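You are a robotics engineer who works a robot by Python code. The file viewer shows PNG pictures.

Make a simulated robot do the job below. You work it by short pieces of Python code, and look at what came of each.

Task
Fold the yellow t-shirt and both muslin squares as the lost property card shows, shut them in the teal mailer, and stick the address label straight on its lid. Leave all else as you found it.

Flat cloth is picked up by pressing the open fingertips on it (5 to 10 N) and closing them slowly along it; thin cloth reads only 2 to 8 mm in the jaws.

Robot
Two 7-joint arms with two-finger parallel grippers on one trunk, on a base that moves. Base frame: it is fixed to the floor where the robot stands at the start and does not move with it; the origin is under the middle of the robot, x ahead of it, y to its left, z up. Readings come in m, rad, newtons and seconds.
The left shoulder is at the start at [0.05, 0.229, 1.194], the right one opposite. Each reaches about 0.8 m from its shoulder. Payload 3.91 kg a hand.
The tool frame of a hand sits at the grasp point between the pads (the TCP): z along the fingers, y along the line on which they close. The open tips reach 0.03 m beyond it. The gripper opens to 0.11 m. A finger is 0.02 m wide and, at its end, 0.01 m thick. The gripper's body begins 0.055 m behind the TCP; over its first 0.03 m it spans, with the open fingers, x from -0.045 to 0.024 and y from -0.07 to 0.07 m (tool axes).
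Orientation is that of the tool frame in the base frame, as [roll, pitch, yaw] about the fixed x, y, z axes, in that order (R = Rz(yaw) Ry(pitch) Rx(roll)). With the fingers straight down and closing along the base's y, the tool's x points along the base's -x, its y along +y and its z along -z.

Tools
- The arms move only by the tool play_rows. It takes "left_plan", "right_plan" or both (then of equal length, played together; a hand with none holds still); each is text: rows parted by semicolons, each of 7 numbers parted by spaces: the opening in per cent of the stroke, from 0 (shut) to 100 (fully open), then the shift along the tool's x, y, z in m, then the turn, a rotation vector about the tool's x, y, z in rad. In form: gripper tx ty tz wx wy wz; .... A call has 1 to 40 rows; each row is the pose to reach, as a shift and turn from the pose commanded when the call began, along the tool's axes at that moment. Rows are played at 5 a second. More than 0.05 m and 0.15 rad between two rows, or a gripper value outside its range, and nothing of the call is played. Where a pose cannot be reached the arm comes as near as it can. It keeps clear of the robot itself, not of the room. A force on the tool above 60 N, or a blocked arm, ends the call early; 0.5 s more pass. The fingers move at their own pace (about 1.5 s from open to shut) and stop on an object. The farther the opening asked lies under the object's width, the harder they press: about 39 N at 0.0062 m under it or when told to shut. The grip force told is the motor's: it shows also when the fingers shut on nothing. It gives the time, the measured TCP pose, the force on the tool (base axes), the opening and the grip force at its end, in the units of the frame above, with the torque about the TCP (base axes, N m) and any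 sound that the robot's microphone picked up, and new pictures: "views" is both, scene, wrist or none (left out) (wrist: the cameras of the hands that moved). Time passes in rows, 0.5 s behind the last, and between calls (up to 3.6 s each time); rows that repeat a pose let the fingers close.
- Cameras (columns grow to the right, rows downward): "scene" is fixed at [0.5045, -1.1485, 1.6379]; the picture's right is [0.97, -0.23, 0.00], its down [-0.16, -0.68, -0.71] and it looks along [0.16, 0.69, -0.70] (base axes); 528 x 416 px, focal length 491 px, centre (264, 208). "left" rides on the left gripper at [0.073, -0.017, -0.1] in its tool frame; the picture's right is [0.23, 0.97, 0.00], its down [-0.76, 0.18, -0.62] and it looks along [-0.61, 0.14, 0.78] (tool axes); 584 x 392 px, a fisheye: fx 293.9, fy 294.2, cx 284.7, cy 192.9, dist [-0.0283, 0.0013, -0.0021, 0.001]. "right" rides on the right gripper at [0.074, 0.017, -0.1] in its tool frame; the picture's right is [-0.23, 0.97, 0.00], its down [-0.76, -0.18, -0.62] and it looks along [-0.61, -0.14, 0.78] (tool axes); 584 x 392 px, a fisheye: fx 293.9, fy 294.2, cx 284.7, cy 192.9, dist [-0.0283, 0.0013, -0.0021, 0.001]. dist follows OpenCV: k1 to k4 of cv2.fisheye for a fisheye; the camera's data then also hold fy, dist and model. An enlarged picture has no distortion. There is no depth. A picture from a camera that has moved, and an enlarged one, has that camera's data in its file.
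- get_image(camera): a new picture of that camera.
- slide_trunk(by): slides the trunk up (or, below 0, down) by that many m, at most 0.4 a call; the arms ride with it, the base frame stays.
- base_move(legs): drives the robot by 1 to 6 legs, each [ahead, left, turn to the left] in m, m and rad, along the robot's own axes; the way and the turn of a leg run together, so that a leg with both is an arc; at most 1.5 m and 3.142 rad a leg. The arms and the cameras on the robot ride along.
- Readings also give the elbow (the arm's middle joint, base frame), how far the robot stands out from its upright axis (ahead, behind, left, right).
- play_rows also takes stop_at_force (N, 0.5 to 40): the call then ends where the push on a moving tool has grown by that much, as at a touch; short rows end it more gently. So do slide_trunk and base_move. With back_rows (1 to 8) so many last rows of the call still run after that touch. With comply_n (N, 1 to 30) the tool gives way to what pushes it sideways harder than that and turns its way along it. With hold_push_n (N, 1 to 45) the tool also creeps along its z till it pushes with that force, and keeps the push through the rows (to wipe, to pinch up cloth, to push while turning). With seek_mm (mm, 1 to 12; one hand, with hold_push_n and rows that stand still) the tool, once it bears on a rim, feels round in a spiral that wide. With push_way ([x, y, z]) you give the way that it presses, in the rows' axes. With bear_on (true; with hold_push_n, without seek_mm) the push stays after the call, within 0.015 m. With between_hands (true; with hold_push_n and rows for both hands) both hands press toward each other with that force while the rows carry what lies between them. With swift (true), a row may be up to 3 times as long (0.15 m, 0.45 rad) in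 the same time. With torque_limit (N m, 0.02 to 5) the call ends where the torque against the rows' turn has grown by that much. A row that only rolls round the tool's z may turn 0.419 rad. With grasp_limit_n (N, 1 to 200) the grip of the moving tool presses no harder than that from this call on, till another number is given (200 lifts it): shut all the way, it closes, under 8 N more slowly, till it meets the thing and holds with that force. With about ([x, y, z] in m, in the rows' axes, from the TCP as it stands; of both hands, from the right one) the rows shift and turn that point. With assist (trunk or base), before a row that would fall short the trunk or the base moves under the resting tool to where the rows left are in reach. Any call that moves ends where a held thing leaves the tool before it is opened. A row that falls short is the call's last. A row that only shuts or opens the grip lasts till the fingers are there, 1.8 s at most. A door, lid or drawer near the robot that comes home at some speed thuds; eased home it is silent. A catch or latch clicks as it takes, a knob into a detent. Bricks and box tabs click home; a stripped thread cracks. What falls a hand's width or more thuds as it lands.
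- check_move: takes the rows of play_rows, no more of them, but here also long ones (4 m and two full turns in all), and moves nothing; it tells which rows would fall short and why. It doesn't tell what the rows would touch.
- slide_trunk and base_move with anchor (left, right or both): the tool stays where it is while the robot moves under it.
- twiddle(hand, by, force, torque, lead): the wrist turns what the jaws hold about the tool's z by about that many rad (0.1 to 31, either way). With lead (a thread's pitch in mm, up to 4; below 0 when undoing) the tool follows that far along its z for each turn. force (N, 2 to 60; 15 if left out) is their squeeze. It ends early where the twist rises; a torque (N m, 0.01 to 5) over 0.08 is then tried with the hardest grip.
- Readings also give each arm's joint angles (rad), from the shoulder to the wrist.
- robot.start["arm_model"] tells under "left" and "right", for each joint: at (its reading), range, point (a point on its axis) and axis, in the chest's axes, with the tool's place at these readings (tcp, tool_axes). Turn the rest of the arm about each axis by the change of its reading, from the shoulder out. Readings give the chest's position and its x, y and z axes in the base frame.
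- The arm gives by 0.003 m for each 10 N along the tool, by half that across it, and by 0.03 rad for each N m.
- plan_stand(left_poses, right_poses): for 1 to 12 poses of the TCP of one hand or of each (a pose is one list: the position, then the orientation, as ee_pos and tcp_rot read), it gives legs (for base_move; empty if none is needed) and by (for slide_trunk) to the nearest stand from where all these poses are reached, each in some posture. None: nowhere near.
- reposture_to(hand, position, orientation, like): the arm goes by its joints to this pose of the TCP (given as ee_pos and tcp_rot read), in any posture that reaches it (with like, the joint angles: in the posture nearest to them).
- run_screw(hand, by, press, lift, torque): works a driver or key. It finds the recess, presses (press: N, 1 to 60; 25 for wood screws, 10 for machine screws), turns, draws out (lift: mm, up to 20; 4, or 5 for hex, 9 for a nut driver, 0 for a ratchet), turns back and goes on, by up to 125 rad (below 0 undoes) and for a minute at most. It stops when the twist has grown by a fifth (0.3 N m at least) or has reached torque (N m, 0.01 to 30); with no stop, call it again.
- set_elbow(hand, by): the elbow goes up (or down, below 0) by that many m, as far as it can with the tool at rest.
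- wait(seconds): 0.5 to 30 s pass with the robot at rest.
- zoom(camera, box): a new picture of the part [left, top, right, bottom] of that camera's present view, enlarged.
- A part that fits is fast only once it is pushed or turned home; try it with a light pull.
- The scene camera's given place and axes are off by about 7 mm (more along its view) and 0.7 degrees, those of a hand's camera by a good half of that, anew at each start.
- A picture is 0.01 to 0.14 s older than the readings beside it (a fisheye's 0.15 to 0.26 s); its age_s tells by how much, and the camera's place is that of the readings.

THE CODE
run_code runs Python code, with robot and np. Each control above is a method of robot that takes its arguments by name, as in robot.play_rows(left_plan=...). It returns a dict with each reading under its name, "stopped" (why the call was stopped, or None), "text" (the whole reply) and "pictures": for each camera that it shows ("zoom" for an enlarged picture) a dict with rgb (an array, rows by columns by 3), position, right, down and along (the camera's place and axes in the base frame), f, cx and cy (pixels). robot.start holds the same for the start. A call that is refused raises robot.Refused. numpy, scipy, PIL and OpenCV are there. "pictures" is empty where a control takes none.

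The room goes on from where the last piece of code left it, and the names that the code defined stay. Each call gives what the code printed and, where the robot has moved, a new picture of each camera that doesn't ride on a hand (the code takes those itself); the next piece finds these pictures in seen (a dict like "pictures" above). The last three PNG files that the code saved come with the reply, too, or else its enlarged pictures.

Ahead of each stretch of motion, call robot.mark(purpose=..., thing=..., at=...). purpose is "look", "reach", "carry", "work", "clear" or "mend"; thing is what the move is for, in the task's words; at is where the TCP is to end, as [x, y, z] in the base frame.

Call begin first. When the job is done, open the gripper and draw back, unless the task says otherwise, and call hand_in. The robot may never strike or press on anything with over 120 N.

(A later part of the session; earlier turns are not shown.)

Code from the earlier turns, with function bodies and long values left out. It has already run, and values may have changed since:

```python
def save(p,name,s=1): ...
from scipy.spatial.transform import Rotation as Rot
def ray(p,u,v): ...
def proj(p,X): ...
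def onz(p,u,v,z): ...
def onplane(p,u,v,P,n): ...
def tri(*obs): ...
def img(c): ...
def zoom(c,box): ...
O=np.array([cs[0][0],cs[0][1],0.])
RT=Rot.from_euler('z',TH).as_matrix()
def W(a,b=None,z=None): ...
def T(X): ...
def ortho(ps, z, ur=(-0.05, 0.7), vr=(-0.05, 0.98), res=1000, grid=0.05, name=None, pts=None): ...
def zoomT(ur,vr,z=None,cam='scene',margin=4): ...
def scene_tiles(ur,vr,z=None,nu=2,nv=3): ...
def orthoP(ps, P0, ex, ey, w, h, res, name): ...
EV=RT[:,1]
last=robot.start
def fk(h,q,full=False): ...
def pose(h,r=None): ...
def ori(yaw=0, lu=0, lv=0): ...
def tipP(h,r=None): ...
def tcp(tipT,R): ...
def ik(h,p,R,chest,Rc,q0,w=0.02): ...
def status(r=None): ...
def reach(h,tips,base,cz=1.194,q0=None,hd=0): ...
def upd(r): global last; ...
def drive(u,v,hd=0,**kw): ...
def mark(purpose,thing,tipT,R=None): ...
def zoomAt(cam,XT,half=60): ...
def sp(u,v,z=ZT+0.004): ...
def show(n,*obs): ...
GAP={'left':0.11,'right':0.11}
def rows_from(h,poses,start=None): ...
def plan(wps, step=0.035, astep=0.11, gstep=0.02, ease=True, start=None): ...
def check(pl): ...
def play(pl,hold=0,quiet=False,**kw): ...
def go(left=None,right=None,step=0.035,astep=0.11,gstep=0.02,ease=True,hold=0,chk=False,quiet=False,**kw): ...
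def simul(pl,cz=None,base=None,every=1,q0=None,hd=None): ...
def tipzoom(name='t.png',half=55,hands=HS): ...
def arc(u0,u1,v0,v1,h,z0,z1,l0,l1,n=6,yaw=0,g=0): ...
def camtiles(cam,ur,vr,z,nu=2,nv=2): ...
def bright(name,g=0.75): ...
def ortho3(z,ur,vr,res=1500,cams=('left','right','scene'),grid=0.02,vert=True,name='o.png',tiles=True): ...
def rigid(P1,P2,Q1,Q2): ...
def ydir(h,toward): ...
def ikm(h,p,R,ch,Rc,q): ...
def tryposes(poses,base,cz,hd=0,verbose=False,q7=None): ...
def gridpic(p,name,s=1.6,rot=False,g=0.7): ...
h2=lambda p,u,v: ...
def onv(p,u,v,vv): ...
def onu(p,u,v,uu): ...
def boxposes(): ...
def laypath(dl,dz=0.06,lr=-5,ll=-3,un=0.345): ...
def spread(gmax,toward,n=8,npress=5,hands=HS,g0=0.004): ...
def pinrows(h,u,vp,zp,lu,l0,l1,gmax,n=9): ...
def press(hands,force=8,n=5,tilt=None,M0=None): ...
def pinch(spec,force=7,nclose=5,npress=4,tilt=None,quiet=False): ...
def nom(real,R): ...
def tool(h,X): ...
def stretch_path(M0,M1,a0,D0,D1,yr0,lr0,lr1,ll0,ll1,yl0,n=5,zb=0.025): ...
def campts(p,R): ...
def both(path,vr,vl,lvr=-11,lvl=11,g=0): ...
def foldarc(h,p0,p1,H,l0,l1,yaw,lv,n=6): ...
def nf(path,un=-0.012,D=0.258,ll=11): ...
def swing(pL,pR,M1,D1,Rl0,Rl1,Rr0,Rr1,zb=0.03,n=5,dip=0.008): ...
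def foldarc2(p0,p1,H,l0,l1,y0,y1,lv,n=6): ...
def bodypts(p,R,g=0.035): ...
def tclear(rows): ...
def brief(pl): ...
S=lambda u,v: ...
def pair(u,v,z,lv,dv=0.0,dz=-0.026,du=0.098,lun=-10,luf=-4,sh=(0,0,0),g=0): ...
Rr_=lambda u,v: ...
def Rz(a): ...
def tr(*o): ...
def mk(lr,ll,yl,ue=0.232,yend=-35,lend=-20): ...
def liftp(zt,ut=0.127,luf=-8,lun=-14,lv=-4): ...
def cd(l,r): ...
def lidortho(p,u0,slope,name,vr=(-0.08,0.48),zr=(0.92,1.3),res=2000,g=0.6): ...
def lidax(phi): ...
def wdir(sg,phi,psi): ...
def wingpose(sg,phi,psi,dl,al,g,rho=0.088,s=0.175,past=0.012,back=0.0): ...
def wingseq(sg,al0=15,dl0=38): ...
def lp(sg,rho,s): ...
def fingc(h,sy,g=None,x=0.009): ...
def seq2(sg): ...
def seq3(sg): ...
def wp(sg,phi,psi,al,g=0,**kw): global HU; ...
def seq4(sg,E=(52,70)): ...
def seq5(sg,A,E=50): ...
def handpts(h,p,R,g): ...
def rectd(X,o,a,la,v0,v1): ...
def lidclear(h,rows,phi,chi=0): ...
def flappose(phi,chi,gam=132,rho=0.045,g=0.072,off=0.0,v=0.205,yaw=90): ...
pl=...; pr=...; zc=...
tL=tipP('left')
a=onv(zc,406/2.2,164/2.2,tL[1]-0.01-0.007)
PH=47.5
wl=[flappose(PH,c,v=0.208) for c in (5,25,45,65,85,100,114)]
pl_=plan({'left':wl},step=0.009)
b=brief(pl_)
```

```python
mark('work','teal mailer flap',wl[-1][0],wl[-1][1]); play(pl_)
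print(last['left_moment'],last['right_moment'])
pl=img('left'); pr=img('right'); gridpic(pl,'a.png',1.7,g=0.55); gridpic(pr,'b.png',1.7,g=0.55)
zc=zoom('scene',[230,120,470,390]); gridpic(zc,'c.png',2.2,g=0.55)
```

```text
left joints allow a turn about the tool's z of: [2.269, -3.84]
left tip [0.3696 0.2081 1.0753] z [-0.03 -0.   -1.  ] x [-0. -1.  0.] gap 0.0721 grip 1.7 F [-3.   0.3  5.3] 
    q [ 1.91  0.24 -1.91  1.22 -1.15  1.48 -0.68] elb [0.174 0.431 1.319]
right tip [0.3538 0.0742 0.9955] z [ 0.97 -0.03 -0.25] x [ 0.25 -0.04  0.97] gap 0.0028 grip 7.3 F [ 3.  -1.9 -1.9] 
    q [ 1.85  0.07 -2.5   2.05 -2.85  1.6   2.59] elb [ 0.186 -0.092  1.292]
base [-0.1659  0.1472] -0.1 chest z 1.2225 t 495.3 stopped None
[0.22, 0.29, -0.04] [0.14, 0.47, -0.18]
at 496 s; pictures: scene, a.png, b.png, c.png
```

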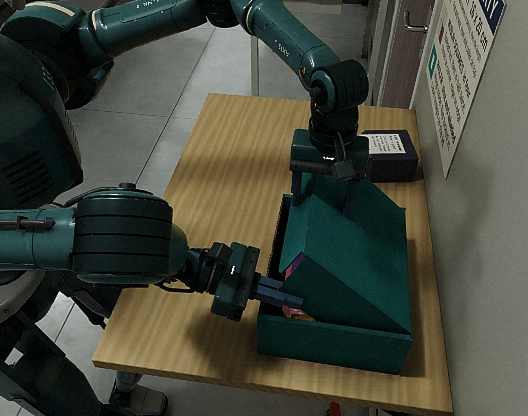

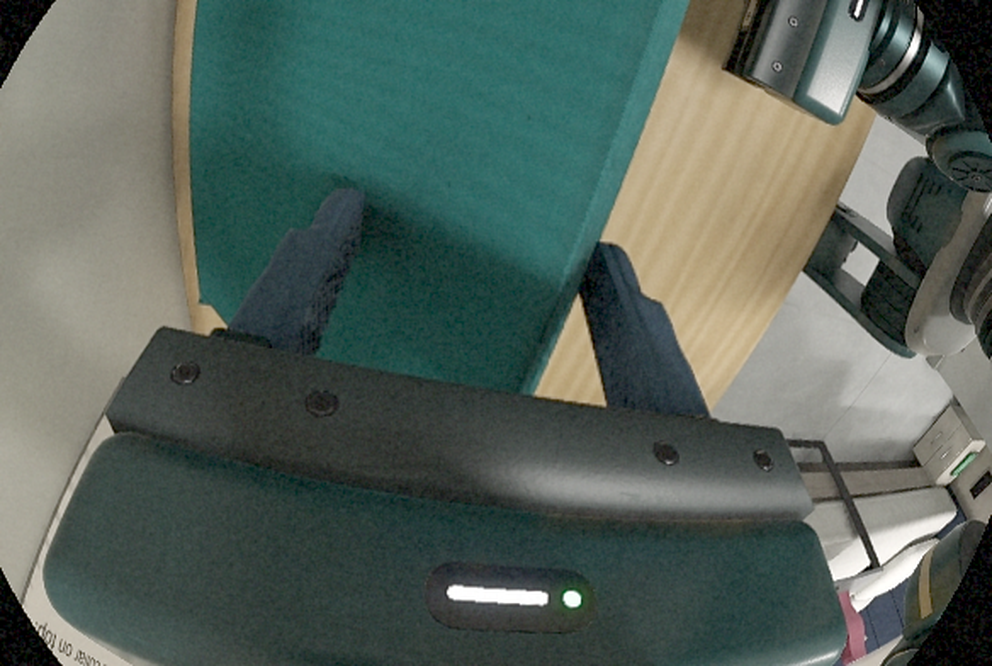

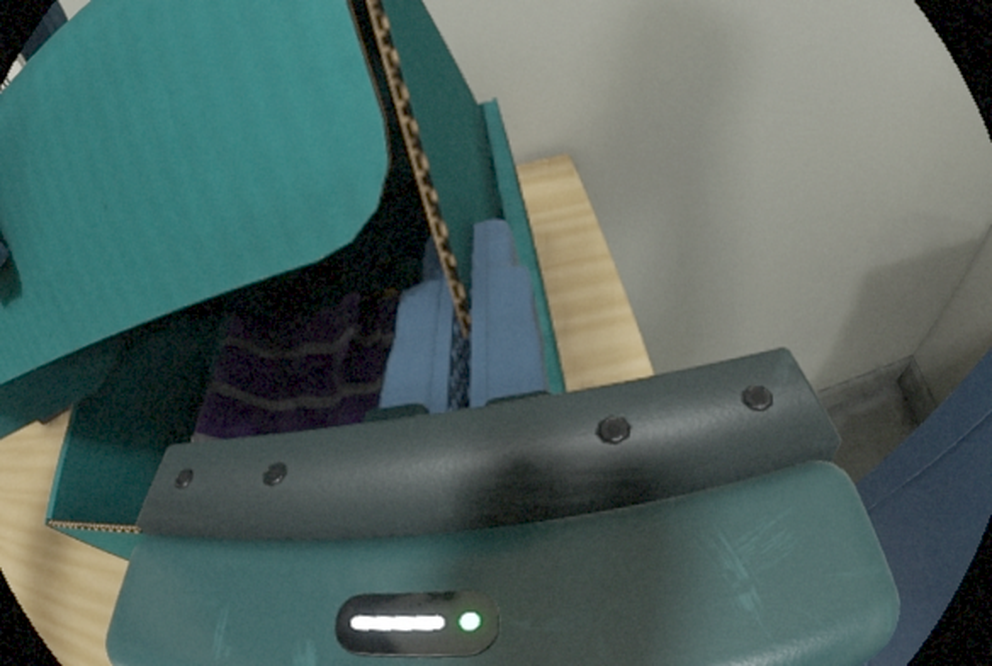

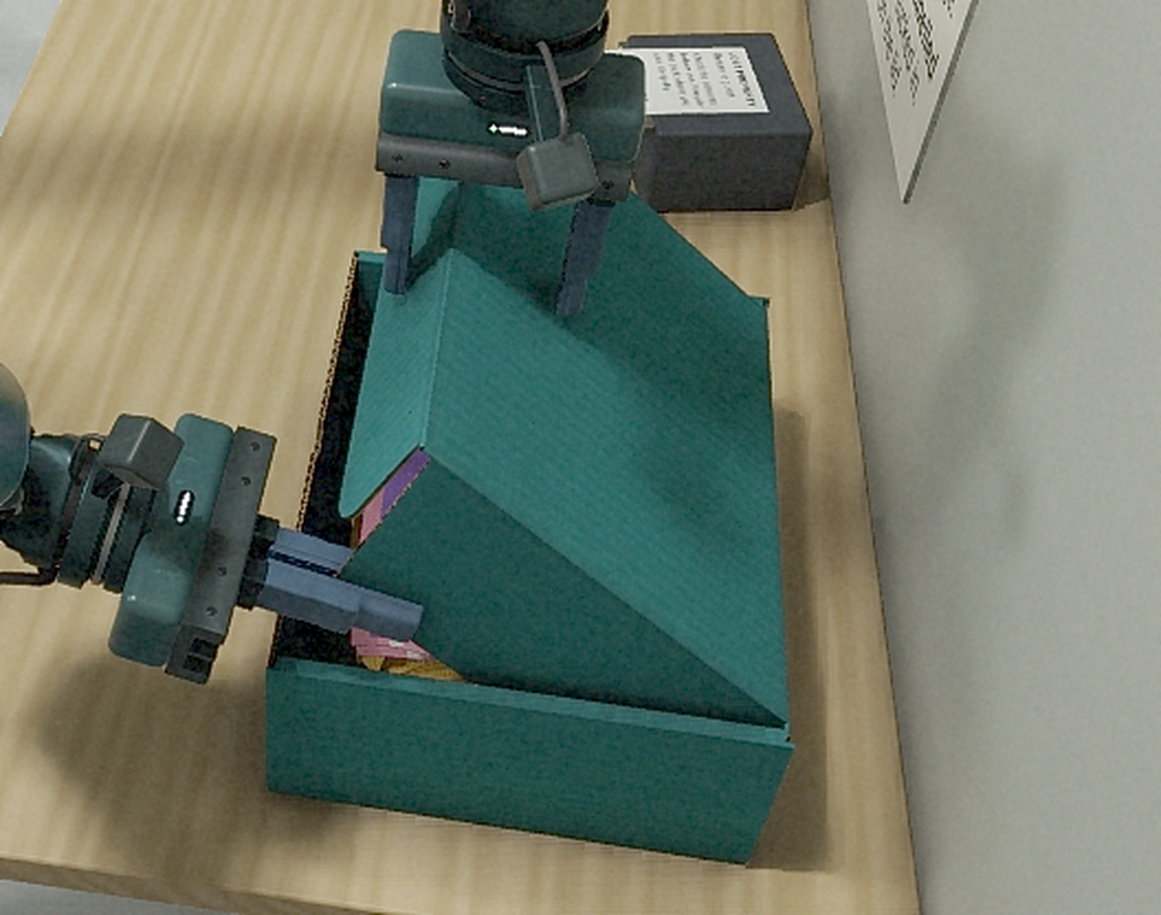

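```python
print('F table',RT.T@np.array(last['left_ft_force']),RT.T@np.array(last['left_moment']))
def boxpose(zc,fl,fr,br,bl,s=2.2):
    P=[T(onz(zc,a[0]/s,a[1]/s,0.949)) for a in (fl,fr,br,bl)]
    for n,p in zip(['FL','FR','BR','BL'],P): print(n,p)
    print('yaw',np.degrees(np.arctan2(-(P[0]-P[1])[0],(P[0]-P[1])[1])),np.degrees(np.arctan2(-(P[3]-P[2])[0],(P[3]-P[2])[1])),np.degrees(np.arctan2((P[2]-P[1])[1],(P[2]-P[1])[0])))
    return P
P=boxpose(zc,(357,252),(266,669),(794,747),(769,299))
print('foot',T(onz(zc,268/2.2,789/2.2,0.8325)),T(onz(zc,748/2.2,862/2.2,0.8325)))
v0=P[1][1]
c=onv(zc,421/2.2,445/2.2,v0+0.02); t=onv(zc,341/2.2,503/2.2,v0+0.04); print('crease',c,'tip',t,'theta',np.degrees(np.arctan2(c[0]-t[0],t[2]-c[2])),np.linalg.norm((c-t)[[0,2]]))
tL=tipP('left'); print('fingers',onv(zc,403/2.2,293/2.2,tL[1]-0.017),onv(zc,558/2.2,314/2.2,tL[1]-0.017),tL)
z2=zoom('scene',[300,150,380,230]); gridpic(z2,'a.png',2,g=0.55)
```

```text
F table [-3.0241  0.3236  5.3   ] [ 0.0996  0.3501 -0.04  ]
FL [0.2988 0.3516 0.949 ]
FR [0.2889 0.0537 0.949 ]
BR [0.537 0.047 0.949]
BL [0.5435 0.3458 0.949 ]
yaw -1.9151180277986346 -1.2397653351313844 -1.546935892672242
foot [0.2886 0.0549 0.8325] [0.5383 0.0493 0.8325]
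crease [0.3532 0.0737 1.1021] tip [0.3185 0.0937 1.0319] theta 153.67497320107657 0.07837816940170247
fingers [0.3359 0.1911 1.0752] [0.4106 0.1911 1.0715] [0.3696 0.2081 1.0753]
at 496 s; pictures: a.png
```

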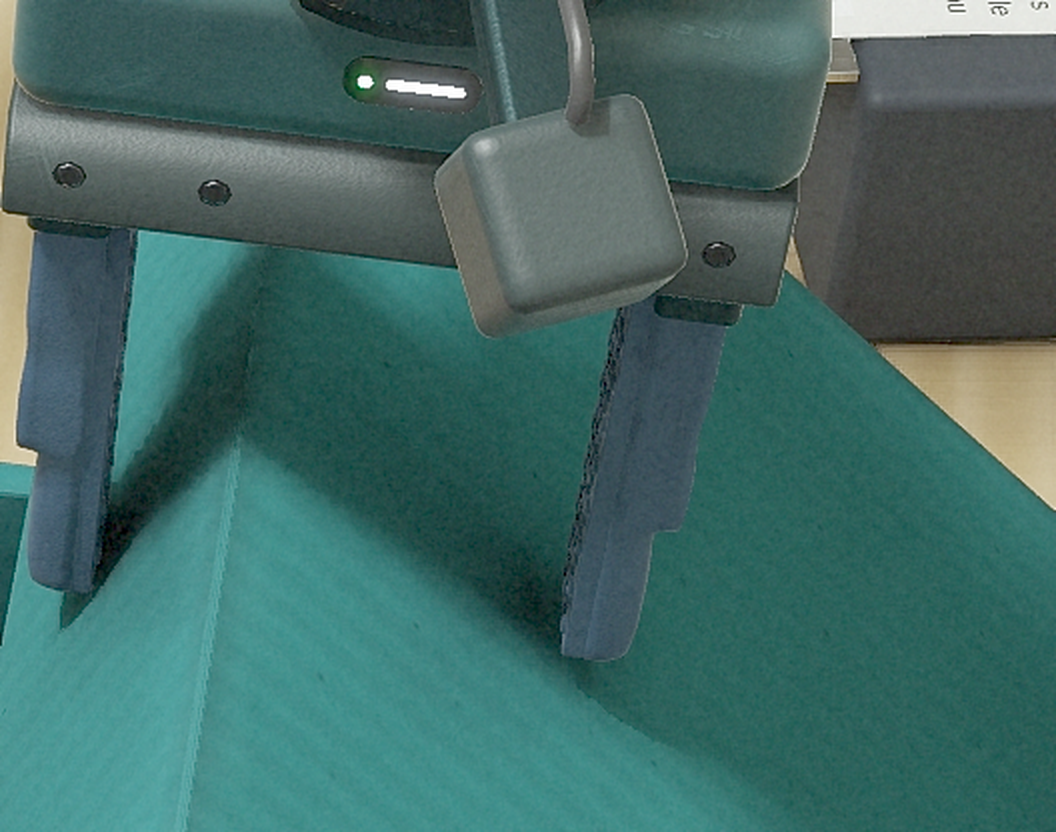

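```python
t0=tipP('left'); R0=pose('left')[1]
mark('work','teal mailer flap',t0+[-0.009,0,0.006],R0)
go(left=[(t0+[-0.008,0,0.006],R0,0.072)],step=0.005)
print('F table',RT.T@np.array(last['left_ft_force']),RT.T@np.array(last['left_moment']))
zc=zoom('scene',[230,120,470,390]); gridpic(zc,'c.png',2.2,g=0.55); pr=img('right'); gridpic(pr,'b.png',1.7,g=0.55)
```

```text
left joints allow a turn about the tool's z of: [2.269, -3.84]
left tip [0.3625 0.2081 1.0795] z [-0.02 -0.   -1.  ] x [-0. -1.  0.] gap 0.0717 grip 0.7 F [-2.   0.2  2.5] 
    q [ 1.93  0.26 -1.9   1.26 -1.15  1.48 -0.65] elb [0.172 0.437 1.323]
right tip [0.3537 0.0745 0.996 ] z [ 0.97 -0.03 -0.25] x [ 0.25 -0.04  0.97] gap 0.0028 grip 7.0 F [ 2.7 -1.9  0.3] 
    q [ 1.85  0.06 -2.49  2.05 -2.85  1.6   2.59] elb [ 0.186 -0.092  1.293]
base [-0.1659  0.1472] -0.1 chest z 1.2225 t 496.2 stopped None
F table [-2.004   0.1847  2.5   ] [ 0.0837  0.2258 -0.04  ]
at 496 s; pictures: scene, c.png, b.png
```

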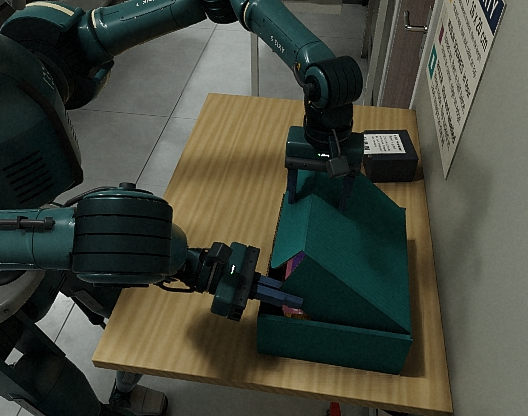

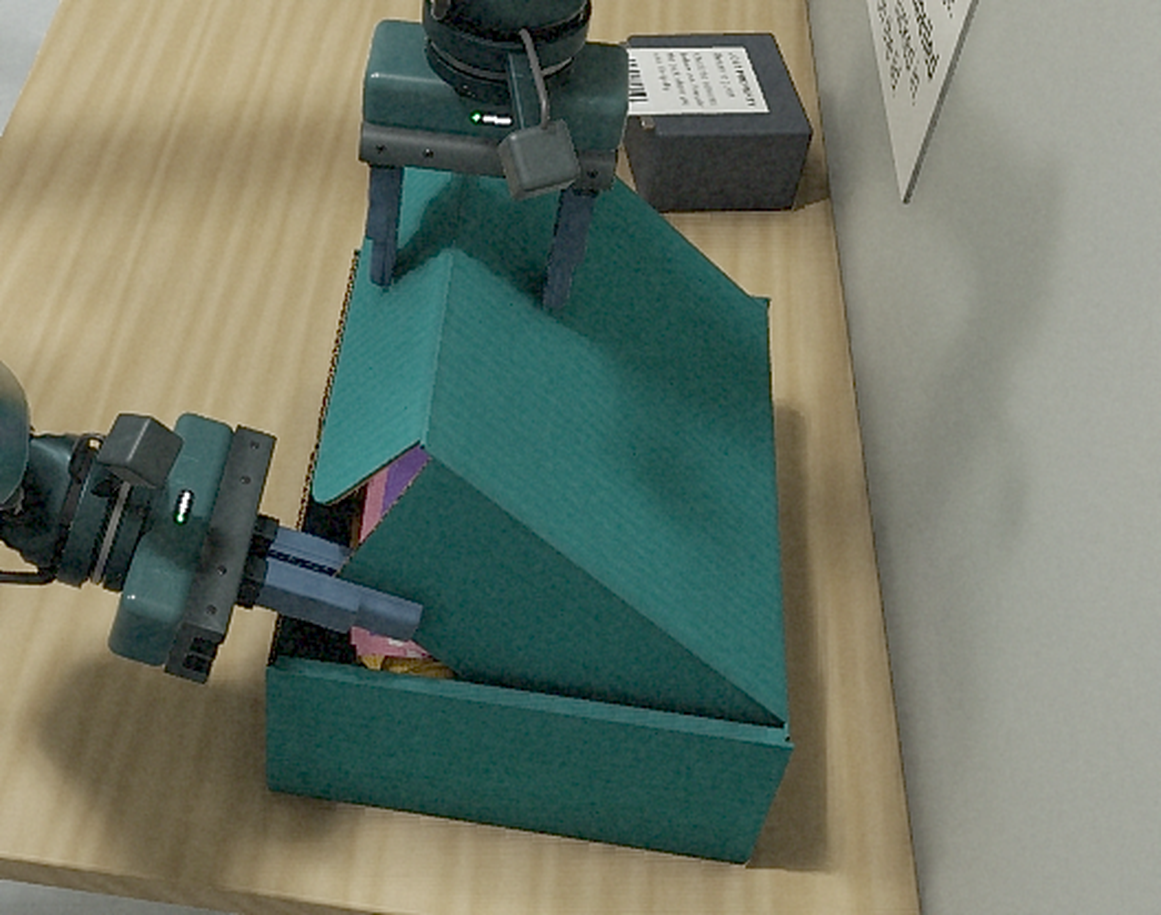

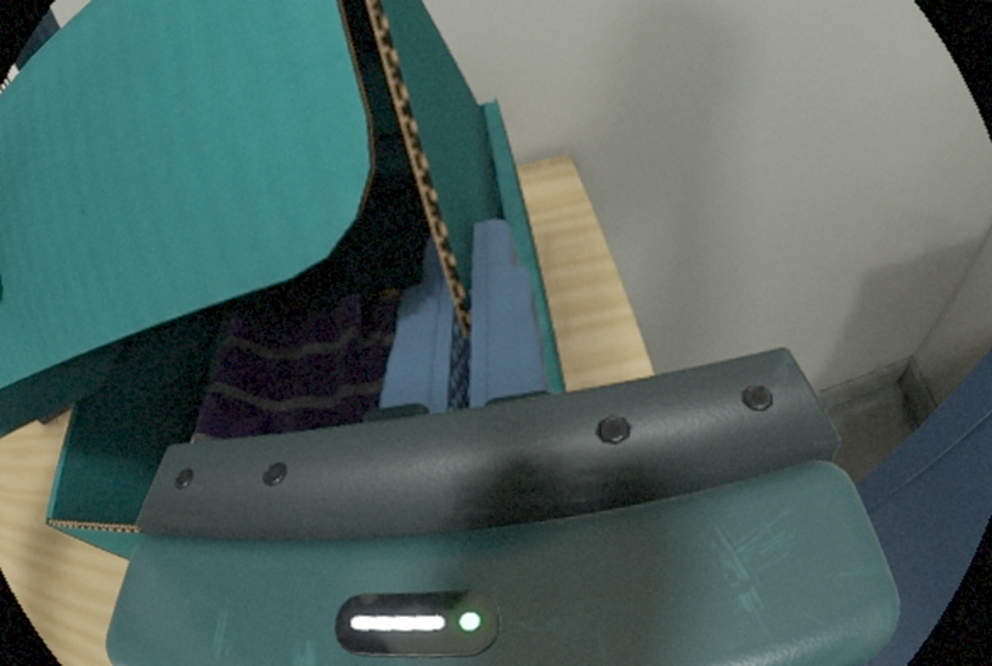

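```python
pl2=img('left'); zl=zoom('left',[250,20,450,240]); gridpic(zl,'a.png',1.7,g=0.7)
z2=zoom('scene',[280,170,360,250]); gridpic(z2,'b.png',2,g=0.55)
print(T(pl2['position']))
```

```text
[0.3831 0.134  1.2103]
at 496 s; pictures: a.png, b.png
```

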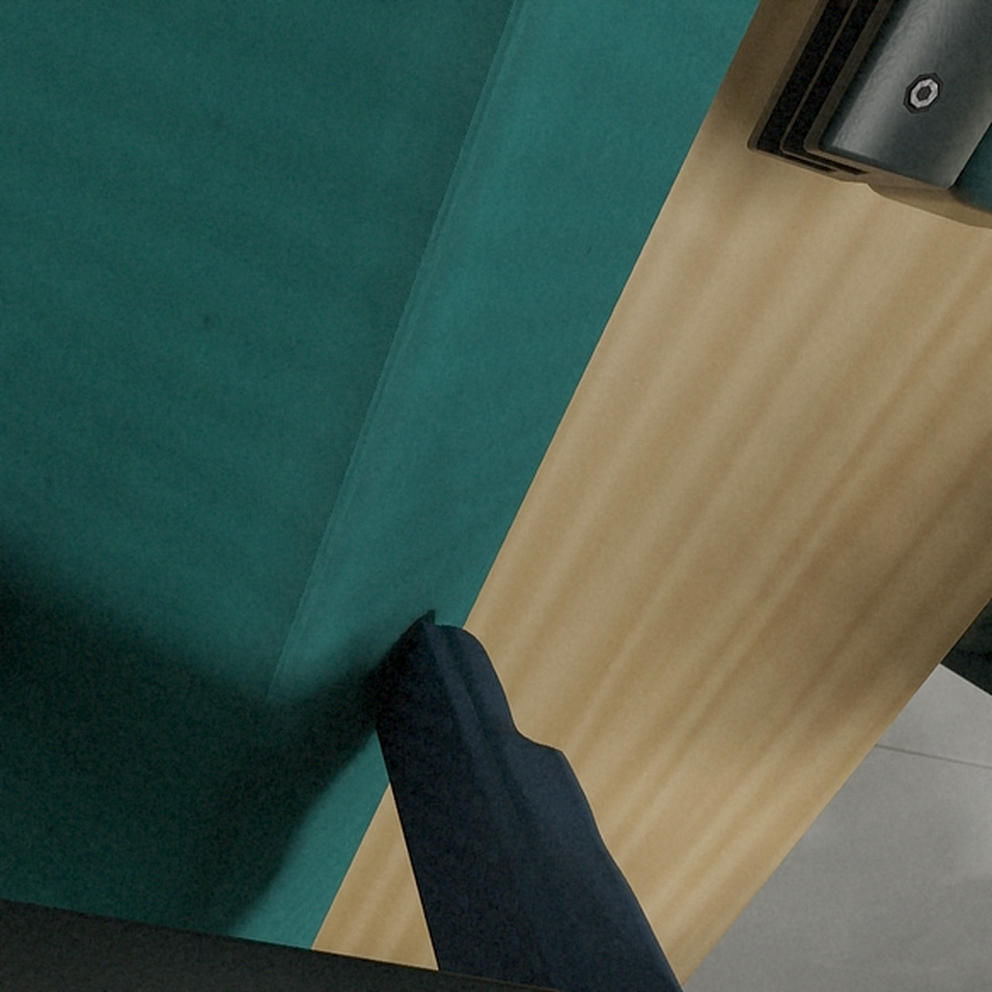

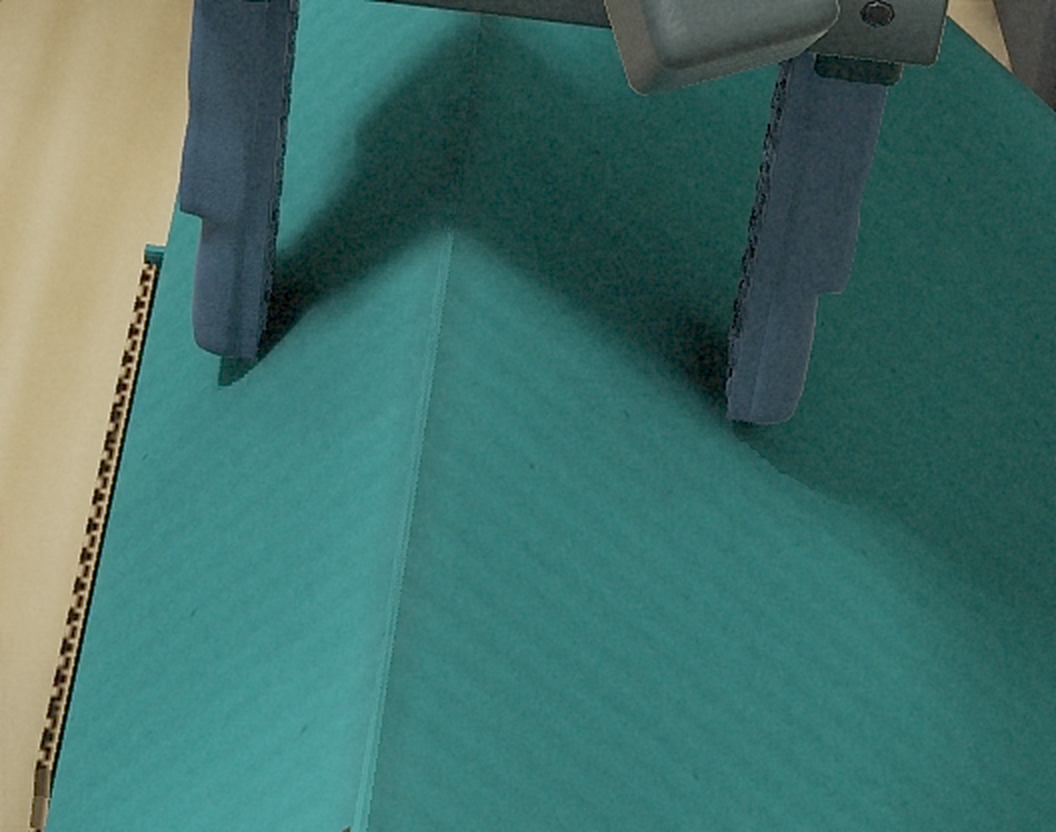

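```python
def lineplane(p,q1,q2,s):
    o,d1=ray(p,q1[0]/s,q1[1]/s); _,d2=ray(p,q2[0]/s,q2[1]/s); n=np.cross(d1,d2); n/=np.linalg.norm(n); return n,n@o
def line_at(l1,l2,v):
    A=np.array([l1[0],l2[0],EV]); b=np.array([l1[1],l2[1],v+O@EV]); return T(np.linalg.solve(A,b))
cl_=lineplane(zl,(518,0),(275,690),1.7); cs_=lineplane(z2,(449,240),(362,830),2)
el_=lineplane(zl,(760,0),(312,948),1.7); es_=lineplane(z2,(168,240),(48,830),2)
for v in (0.2,0.3): print('crease',line_at(cl_,cs_,v),'edge',line_at(el_,es_,v))
print('fingertip',tr((zl,432/1.7,620/1.7),(z2,256/2,358/2)),fingc('left',1),fingc('left',-1))
for z in (1.105,1.11,1.115,1.12): print(z,T(onz(zl,300/1.7,620/1.7,z)),T(onz(z2,449/2,240/2,z)),T(onz(z2,362/2,830/2,z)))
```

```text
crease [0.3586 0.2    1.1193] edge [0.3088 0.2    1.0466]
crease [0.3614 0.3    1.1255] edge [0.3116 0.3    1.049 ]
fingertip [0.3285 0.1955 1.0759] [0.3265 0.1992 1.0803] [0.3984 0.199  1.0787]
1.105 [0.3544 0.1862 1.105 ] [0.3579 0.1943 1.105 ] [0.3547 0.0742 1.105 ]
1.11 [0.3558 0.1837 1.11  ] [0.3579 0.1888 1.11  ] [0.3548 0.0699 1.11  ]
1.115 [0.3571 0.1812 1.115 ] [0.358  0.1834 1.115 ] [0.3549 0.0656 1.115 ]
1.12 [0.3585 0.1787 1.12  ] [0.358 0.178 1.12 ] [0.355  0.0613 1.12  ]
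at 496 s; pictures: none, as the robot has not moved
```

```python
def wedge(Cuz,phi,chi,rn=0.0434,rf=0.045,lift=0.0,v=0.208):
    er,n_=lidax(phi); c=np.radians(chi); f=np.cos(c)*er+np.sin(c)*n_; C=np.array([Cuz[0],v,Cuz[1]])
    a=C+rn*f; b=C-rf*er-lift*n_; d=b-a; g=np.linalg.norm(d); lam=np.degrees(np.arctan2(d[2],d[0]))
    return ((a+b)/2,ori(90,-lam,0),g),lam
C0=(0.355,1.113); ws=[wedge(C0,47.5,100,rf=0.05,lift=0.001),wedge(C0,47.5,110,rf=0.047),wedge(C0,47.5,123,rf=0.046)]
print([(np.round(w_[0][0],4).tolist(),round(w_[0][2],4),round(w_[1],1)) for w_ in ws])
pl_=plan({'left':[w_[0] for w_ in ws]},step=0.004,astep=0.05,gstep=0.005,ease=False); b=brief(pl_); print(b)
# reach of the later arc
def Cof(phi,H,r): 
    er,n_=lidax(phi); return (H[0]+r*er[0],H[1]+r*er[2])
er,_=lidax(47.5); H0=(C0[0]-0.241*er[0],C0[1]-0.241*er[2]); print('hinge',H0)
arc=[wedge(Cof(ph,H0,0.241),ph,118,rn=0.0434+d,rf=0.046-d) for ph,d in [(58,0.001),(68,0.002),(78,0.004)]]
print([(np.round(w_[0][0],4).tolist(),round(w_[0][2],4),round(w_[1],1)) for w_ in arc])
print(brief(plan({'left':[w_[0] for w_ in ws+arc]},step=0.012)))
```

```text
[([0.3621, 0.208, 1.0782], np.float64(0.061), np.float64(3.3)), ([0.364, 0.208, 1.0771], np.float64(0.0519), np.float64(9.2)), ([0.3684, 0.208, 1.0761], np.float64(0.0427), np.float64(15.9))]
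(7, 'every row is in reach')
hinge (np.float64(0.5326838381712399), np.float64(0.9501827599646259))
[([0.3458, 0.208, 1.0438], np.float64(0.046), np.float64(26.4)), ([0.332, 0.208, 1.0096], np.float64(0.0461), np.float64(38.5)), ([0.324, 0.208, 0.9731], np.float64(0.0463), np.float64(52.7))]
(14, 'every row is in reach')
at 496 s; pictures: scene
```

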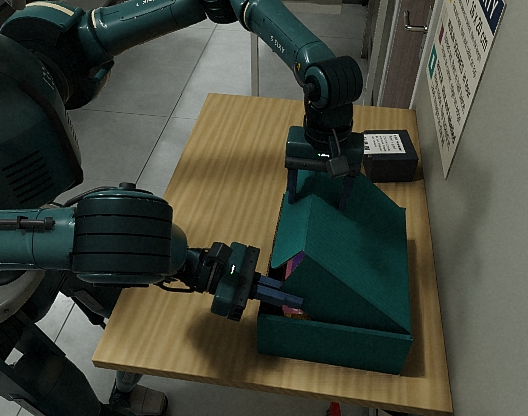

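```python
mark('work','teal mailer flap',ws[-1][0][0],ws[-1][0][1])
play(pl_,grasp_limit_n=15)
print('F table',RT.T@np.array(last['left_ft_force']),RT.T@np.array(last['left_moment']))
zc=zoom('scene',[230,120,470,390]); gridpic(zc,'c.png',2.2,g=0.55); pr=img('right'); gridpic(pr,'b.png',1.7,g=0.55); z2=zoom('scene',[280,170,360,250]); gridpic(z2,'a.png',2,g=0.55)
```

```text
left joints allow a turn about the tool's z of: [2.618, -3.665]
left tip [0.3692 0.2074 1.0777] z [ 0.29 -0.   -0.96] x [-0. -1.  0.] gap 0.0434 grip 6.8 F [ 0.6 -0.5  4.4] 
    q [ 2.04  0.35 -1.99  1.58 -1.4   1.21 -0.39] elb [0.155 0.461 1.348]
right tip [0.3532 0.0746 0.9954] z [ 0.97 -0.03 -0.25] x [ 0.25 -0.04  0.97] gap 0.0028 grip 7.4 F [ 1.1 -1.3 -0.7] 
    q [ 1.85  0.06 -2.5   2.05 -2.86  1.6   2.59] elb [ 0.186 -0.092  1.292]
base [-0.1659  0.1472] -0.1 chest z 1.2224 t 498.4 stopped None
F table [ 0.627  -0.5069  4.4   ] [ 0.1695 -0.1593  0.07  ]
at 498 s; pictures: scene, c.png, b.png, a.png
```

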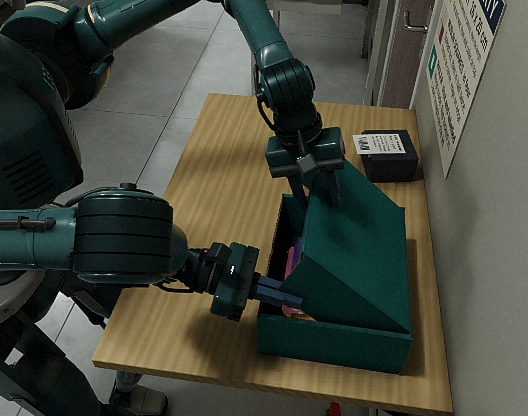

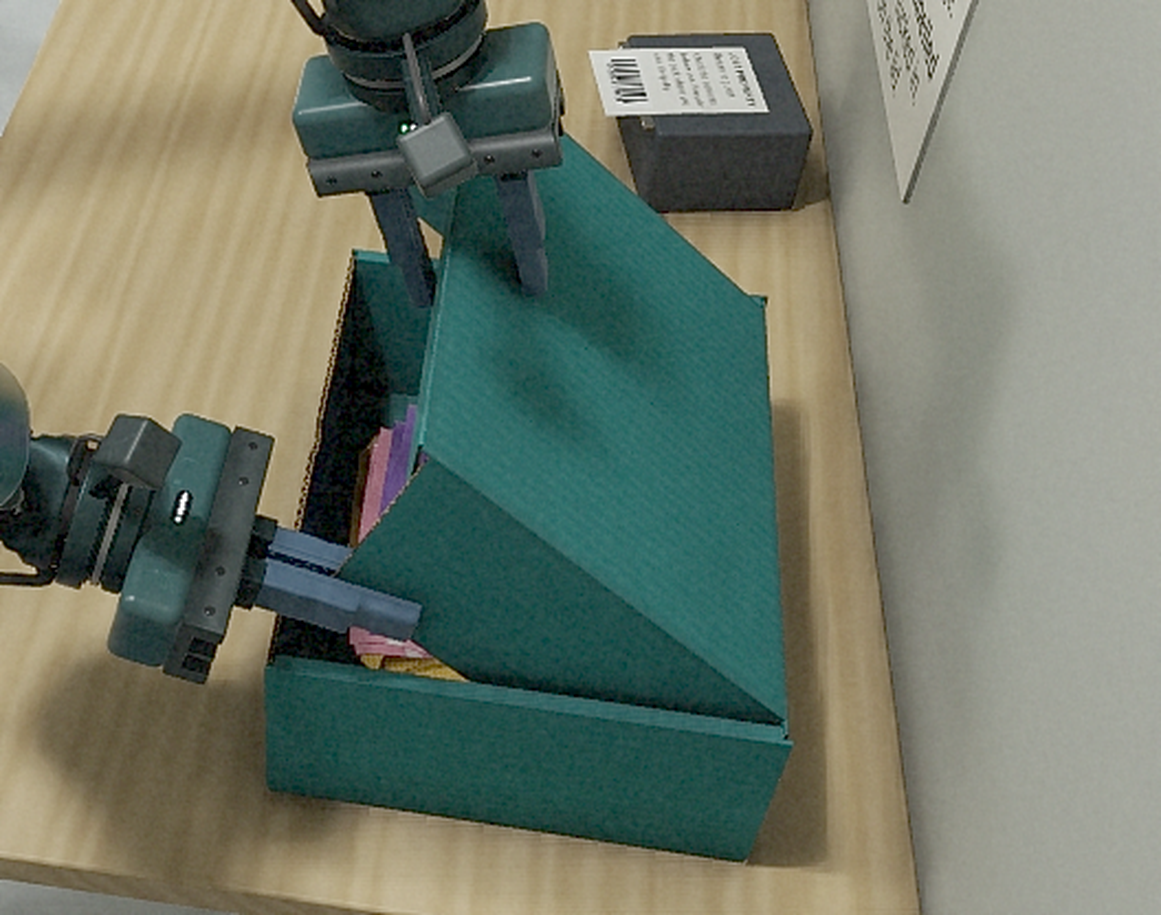

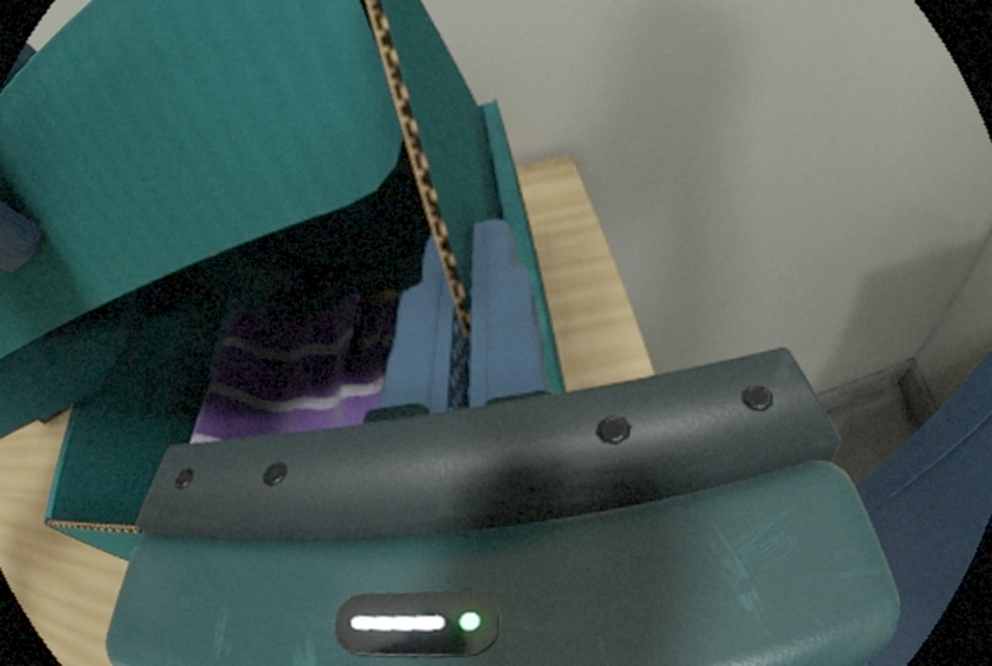

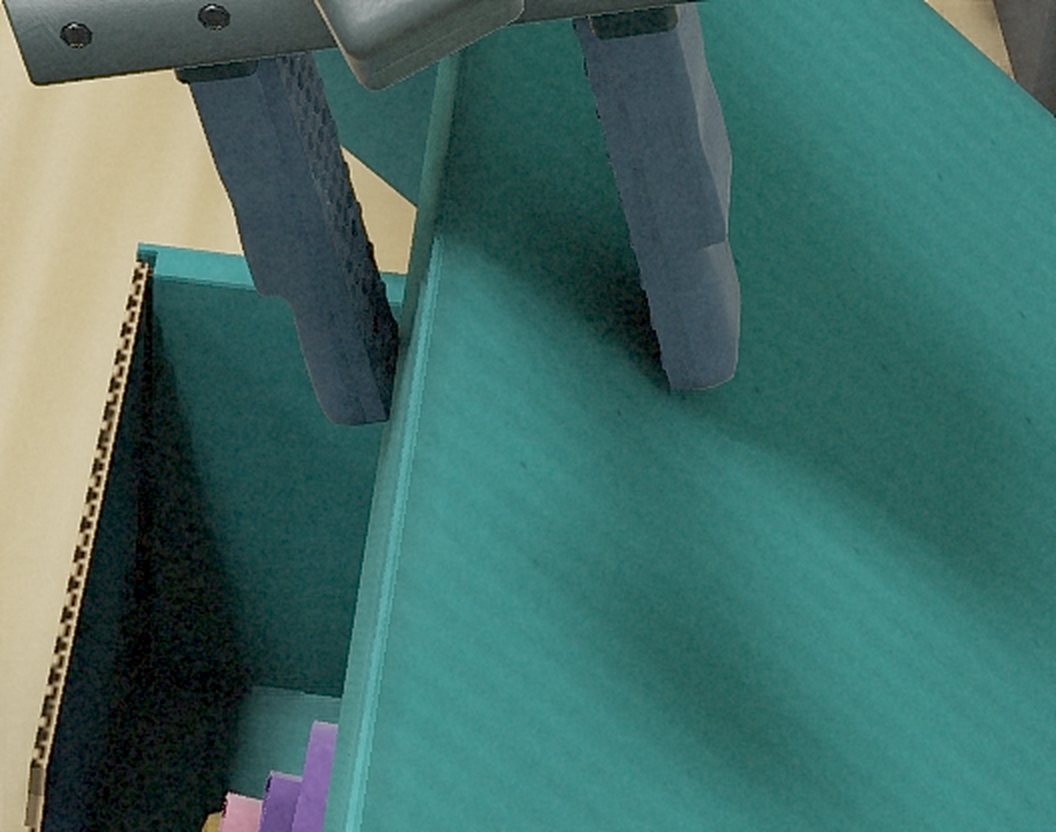

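```python
H0=np.array([0.5325,0.208,0.952])
def aboutH(t,R,d,H=None):
    H=H0 if H is None else H; Q=Rot.from_euler('y',-d,degrees=True).as_matrix(); Hh=np.array([H[0],t[1],H[2]])
    return Hh+Q@(t-Hh),RT@Q@RT.T@R
tl,Rl=tipP('left'),pose('left')[1]; gl=GAP['left']; tr_,Rr=tipP('right'),pose('right')[1]; zr_=RT.T@Rr[:,2]
L0=(tl,Rl,gl); A=lambda d:(*aboutH(tl,Rl,d),gl)
wl=[L0,L0,A(8),A(20),A(30)]
wr=[(tr_,Rr,0.018),(tr_-0.05*zr_+[0,-0.002,0.003],ori(-178,-70,-2),0.02),((0.275,0.04,1.03),ori(-172,-58,-8),0.022),((0.27,-0.01,1.055),ori(-165,-45,-12),0.022),((0.275,-0.04,1.07),ori(-160,-35,-14),0.022)]
pl_=plan({'left':wl,'right':wr},step=[0.02,0.02,0.012,0.012,0.012],astep=0.09,gstep=0.007)
print(gl,[np.round(w_[0],3).tolist() for w_ in wl]); print(brief(pl_))
```

```text
0.042719143963707906 [[0.369, 0.207, 1.078], [0.369, 0.207, 1.078], [0.353, 0.207, 1.054], [0.336, 0.207, 1.014], [0.328, 0.207, 0.979]]
(19, 'every row is in reach')
at 498 s; pictures: scene
```

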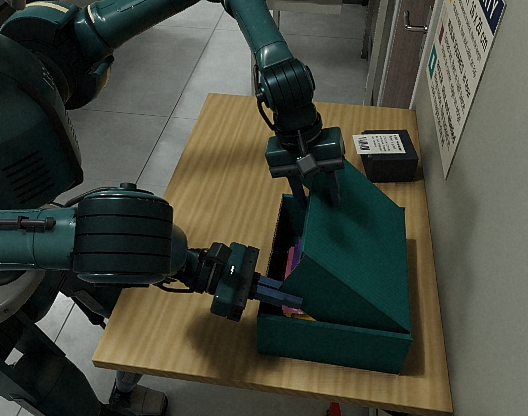

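```python
mark('work','teal mailer lid',wl[-1][0],wl[-1][1])
play(pl_)
print('F table',RT.T@np.array(last['left_ft_force']),RT.T@np.array(last['left_moment']))
zc=zoom('scene',[230,150,440,390]); gridpic(zc,'c.png',2.2,g=0.55); pl=img('left'); gridpic(pl,'a.png',1.7,g=0.55); pr=img('right'); gridpic(pr,'b.png',1.7,g=0.55)
```

```text
left joints allow a turn about the tool's z of: [2.618, -3.491]
right joints allow a turn about the tool's z of: [0.698, -5.585]
stopped in row 9 (left hand): the held thing left the tool; the commanded pose is now the measured one
left tip [0.3609 0.2076 1.0653] z [ 0.36  0.   -0.93] x [ 0. -1.  0.] gap 0.0427 grip 4.6 F [ 0.2 -1.4  0. ] 
    q [ 2.05  0.36 -2.03  1.7  -1.52  1.14 -0.26] elb [0.152 0.466 1.352]
right tip [0.2824 0.058  1.0229] z [ 0.89  0.08 -0.45] x [0.45 0.05 0.89] gap 0.0217 grip 0.2 F [0.9 0.  1.9] 
    q [ 2.02  0.26 -2.43  2.4  -2.79  1.48  2.43] elb [ 0.163 -0.151  1.341]
base [-0.1659  0.1472] -0.1 chest z 1.2233 t 501.3 stopped stopped in row 9 (left hand): the held thing left the tool; the commanded pose is now the measured one
F table [ 0.229  -1.4133  0.    ] [ 0.1538 -0.0366  0.01  ]
at 501 s; pictures: scene, c.png, a.png, b.png
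```

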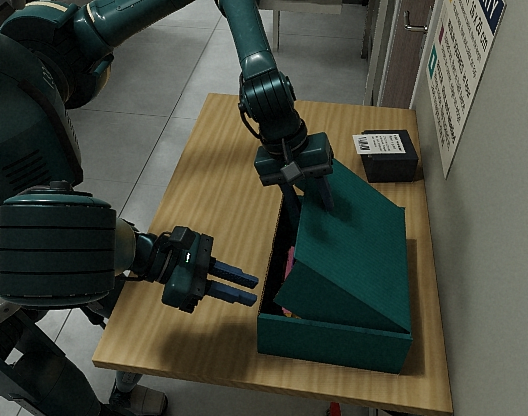

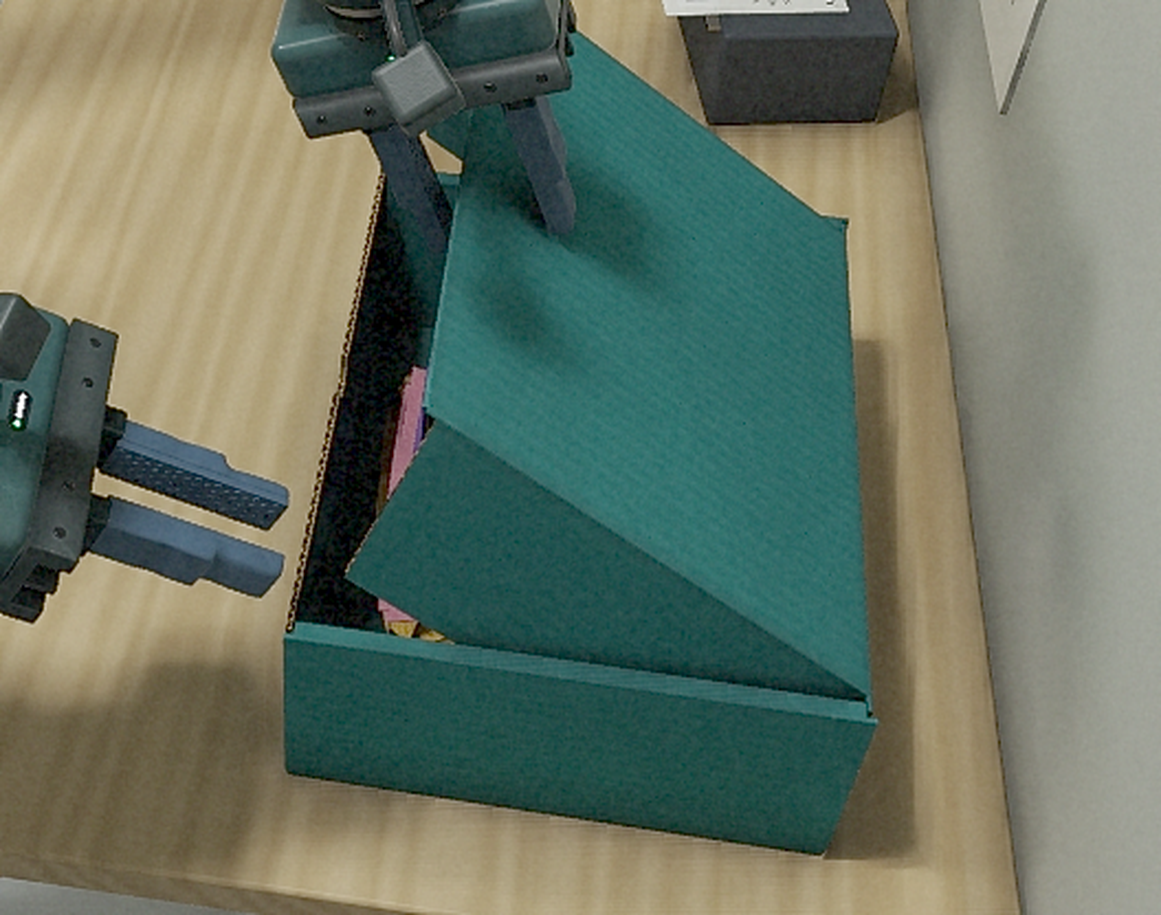

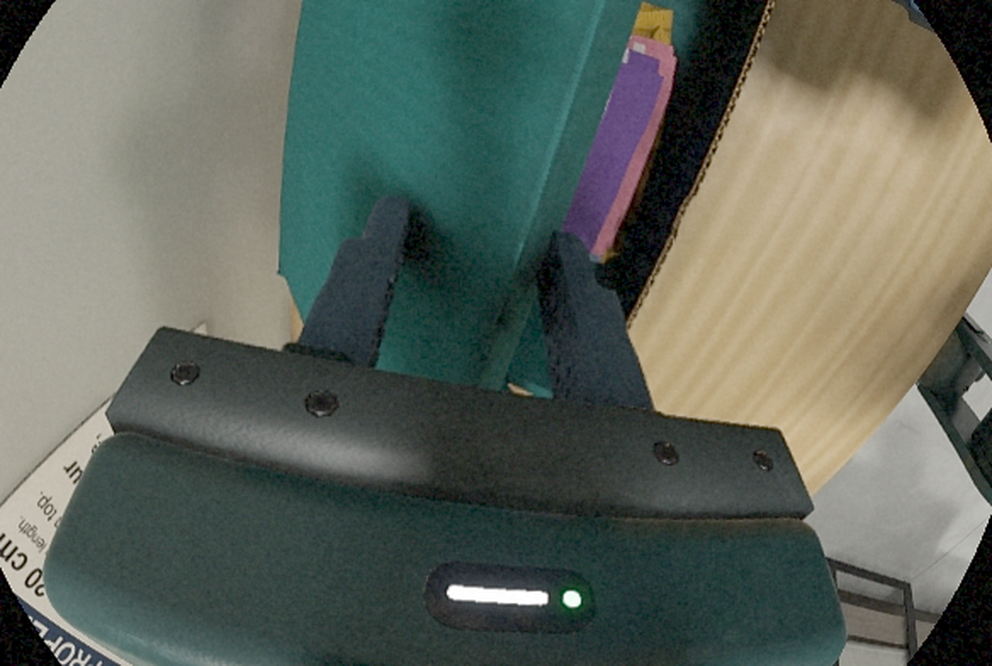

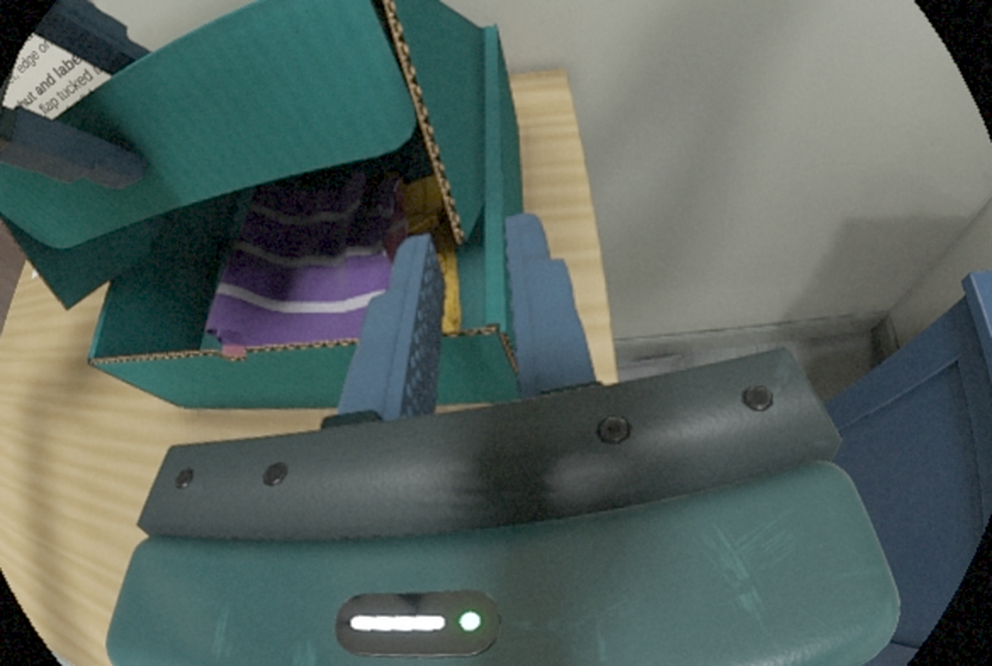

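```python
P=boxpose(zc,(381,171),(286,636),(877,722),(848,218))
print('foot',T(onz(zc,286/2.2,772/2.2,0.8325)),T(onz(zc,823/2.2,855/2.2,0.8325)))
show('FR rim',(zc,286/2.2,636/2.2),(pr,508/1.7,326/1.7)); show('BR rim',(zc,877/2.2,722/2.2),(pr,498/1.7,25/1.7)); show('FL rim',(zc,381/2.2,171/2.2),(pr,87/1.7,361/1.7))
for q in [(770,0),(700,175),(628,325)]: print('L cam front rim',T(onz(pl,q[0]/1.7,q[1]/1.7,0.955)))
print('hinge L',T(onz(pl,290/1.7,100/1.7,0.955)),T(onz(pl,279/1.7,272/1.7,0.955)))
```

```text
FL [0.2963 0.3497 0.949 ]
FR [0.2896 0.0549 0.949 ]
BR [0.5368 0.0487 0.949 ]
BL [0.5428 0.3486 0.949 ]
yaw -1.2861993853507043 -1.1419571926532286 -1.4144504405194298
foot [0.2885 0.0555 0.8325] [0.537  0.0492 0.8325]
FR rim [0.2912 0.0595 0.9464] [0.0032, 0.0032]
BR rim [0.5397 0.0564 0.945 ] [0.0045, 0.0045]
FL rim [0.2936 0.3504 0.9539] [0.005, 0.005]
L cam front rim [0.2968 0.0889 0.955 ]
L cam front rim [0.2984 0.1833 0.955 ]
L cam front rim [0.2995 0.2767 0.955 ]
hinge L [0.5353 0.2158 0.955 ] [0.5385 0.3478 0.955 ]
at 501 s; pictures: none, as the robot has not moved
```

```python
tl,Rl=tipP('left'),pose('left')[1]; H0=np.array([0.533,0.208,0.952])
A=lambda d:(*aboutH(tl,Rl,d),gl)
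wl=[A(8),A(17),A(26)]
wr=[((0.27,0.01,1.045),ori(-168,-52,-10),0.022),((0.272,-0.02,1.06),ori(-164,-43,-12),0.022),((0.275,-0.04,1.07),ori(-160,-35,-14),0.022)]
pl_=plan({'left':wl,'right':wr},step=0.013,astep=0.08); b=brief(pl_); print(b,[np.round(w_[0],3).tolist() for w_ in wl])
if b[1]=='every row is in reach':
    mark('work','teal mailer lid',wl[-1][0],wl[-1][1]); play(pl_)
    print('F table',RT.T@np.array(last['left_ft_force']),RT.T@np.array(last['left_moment']))
    zc=zoom('scene',[230,150,440,390]); gridpic(zc,'c.png',2.2,g=0.55); pl=img('left'); gridpic(pl,'a.png',1.7,g=0.55); pr=img('right'); gridpic(pr,'b.png',1.7,g=0.55)
```

```text
(11, 'every row is in reach') [[0.347, 0.208, 1.04], [0.335, 0.208, 1.01], [0.329, 0.208, 0.978]]
left joints allow a turn about the tool's z of: [3.84, -3.142]
right joints allow a turn about the tool's z of: [1.92, -4.189]
left tip [0.3284 0.2076 0.9787] z [ 0.74  0.   -0.68] x [ 0. -1.  0.] gap 0.0427 grip 4.9 F [-0.7 -1.3  1.4] 
    q [ 1.91  0.28 -2.26  2.09 -2.44  1.22  0.58] elb [0.175 0.444 1.312]
right tip [ 0.2754 -0.0397  1.0705] z [ 0.57  0.23 -0.79] x [0.74 0.27 0.61] gap 0.0217 grip 0.0 F [ 0.8 -0.   1.2] 
    q [ 2.24  1.08 -2.23  2.37 -1.97  0.91  1.07] elb [ 0.016 -0.35   1.313]
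base [-0.1659  0.1472] -0.1 chest z 1.2233 t 504.0 stopped None
F table [-0.6616 -1.3313  1.4   ] [ 0.1767 -0.178   0.11  ]
at 504 s; pictures: scene, c.png, a.png, b.png
```

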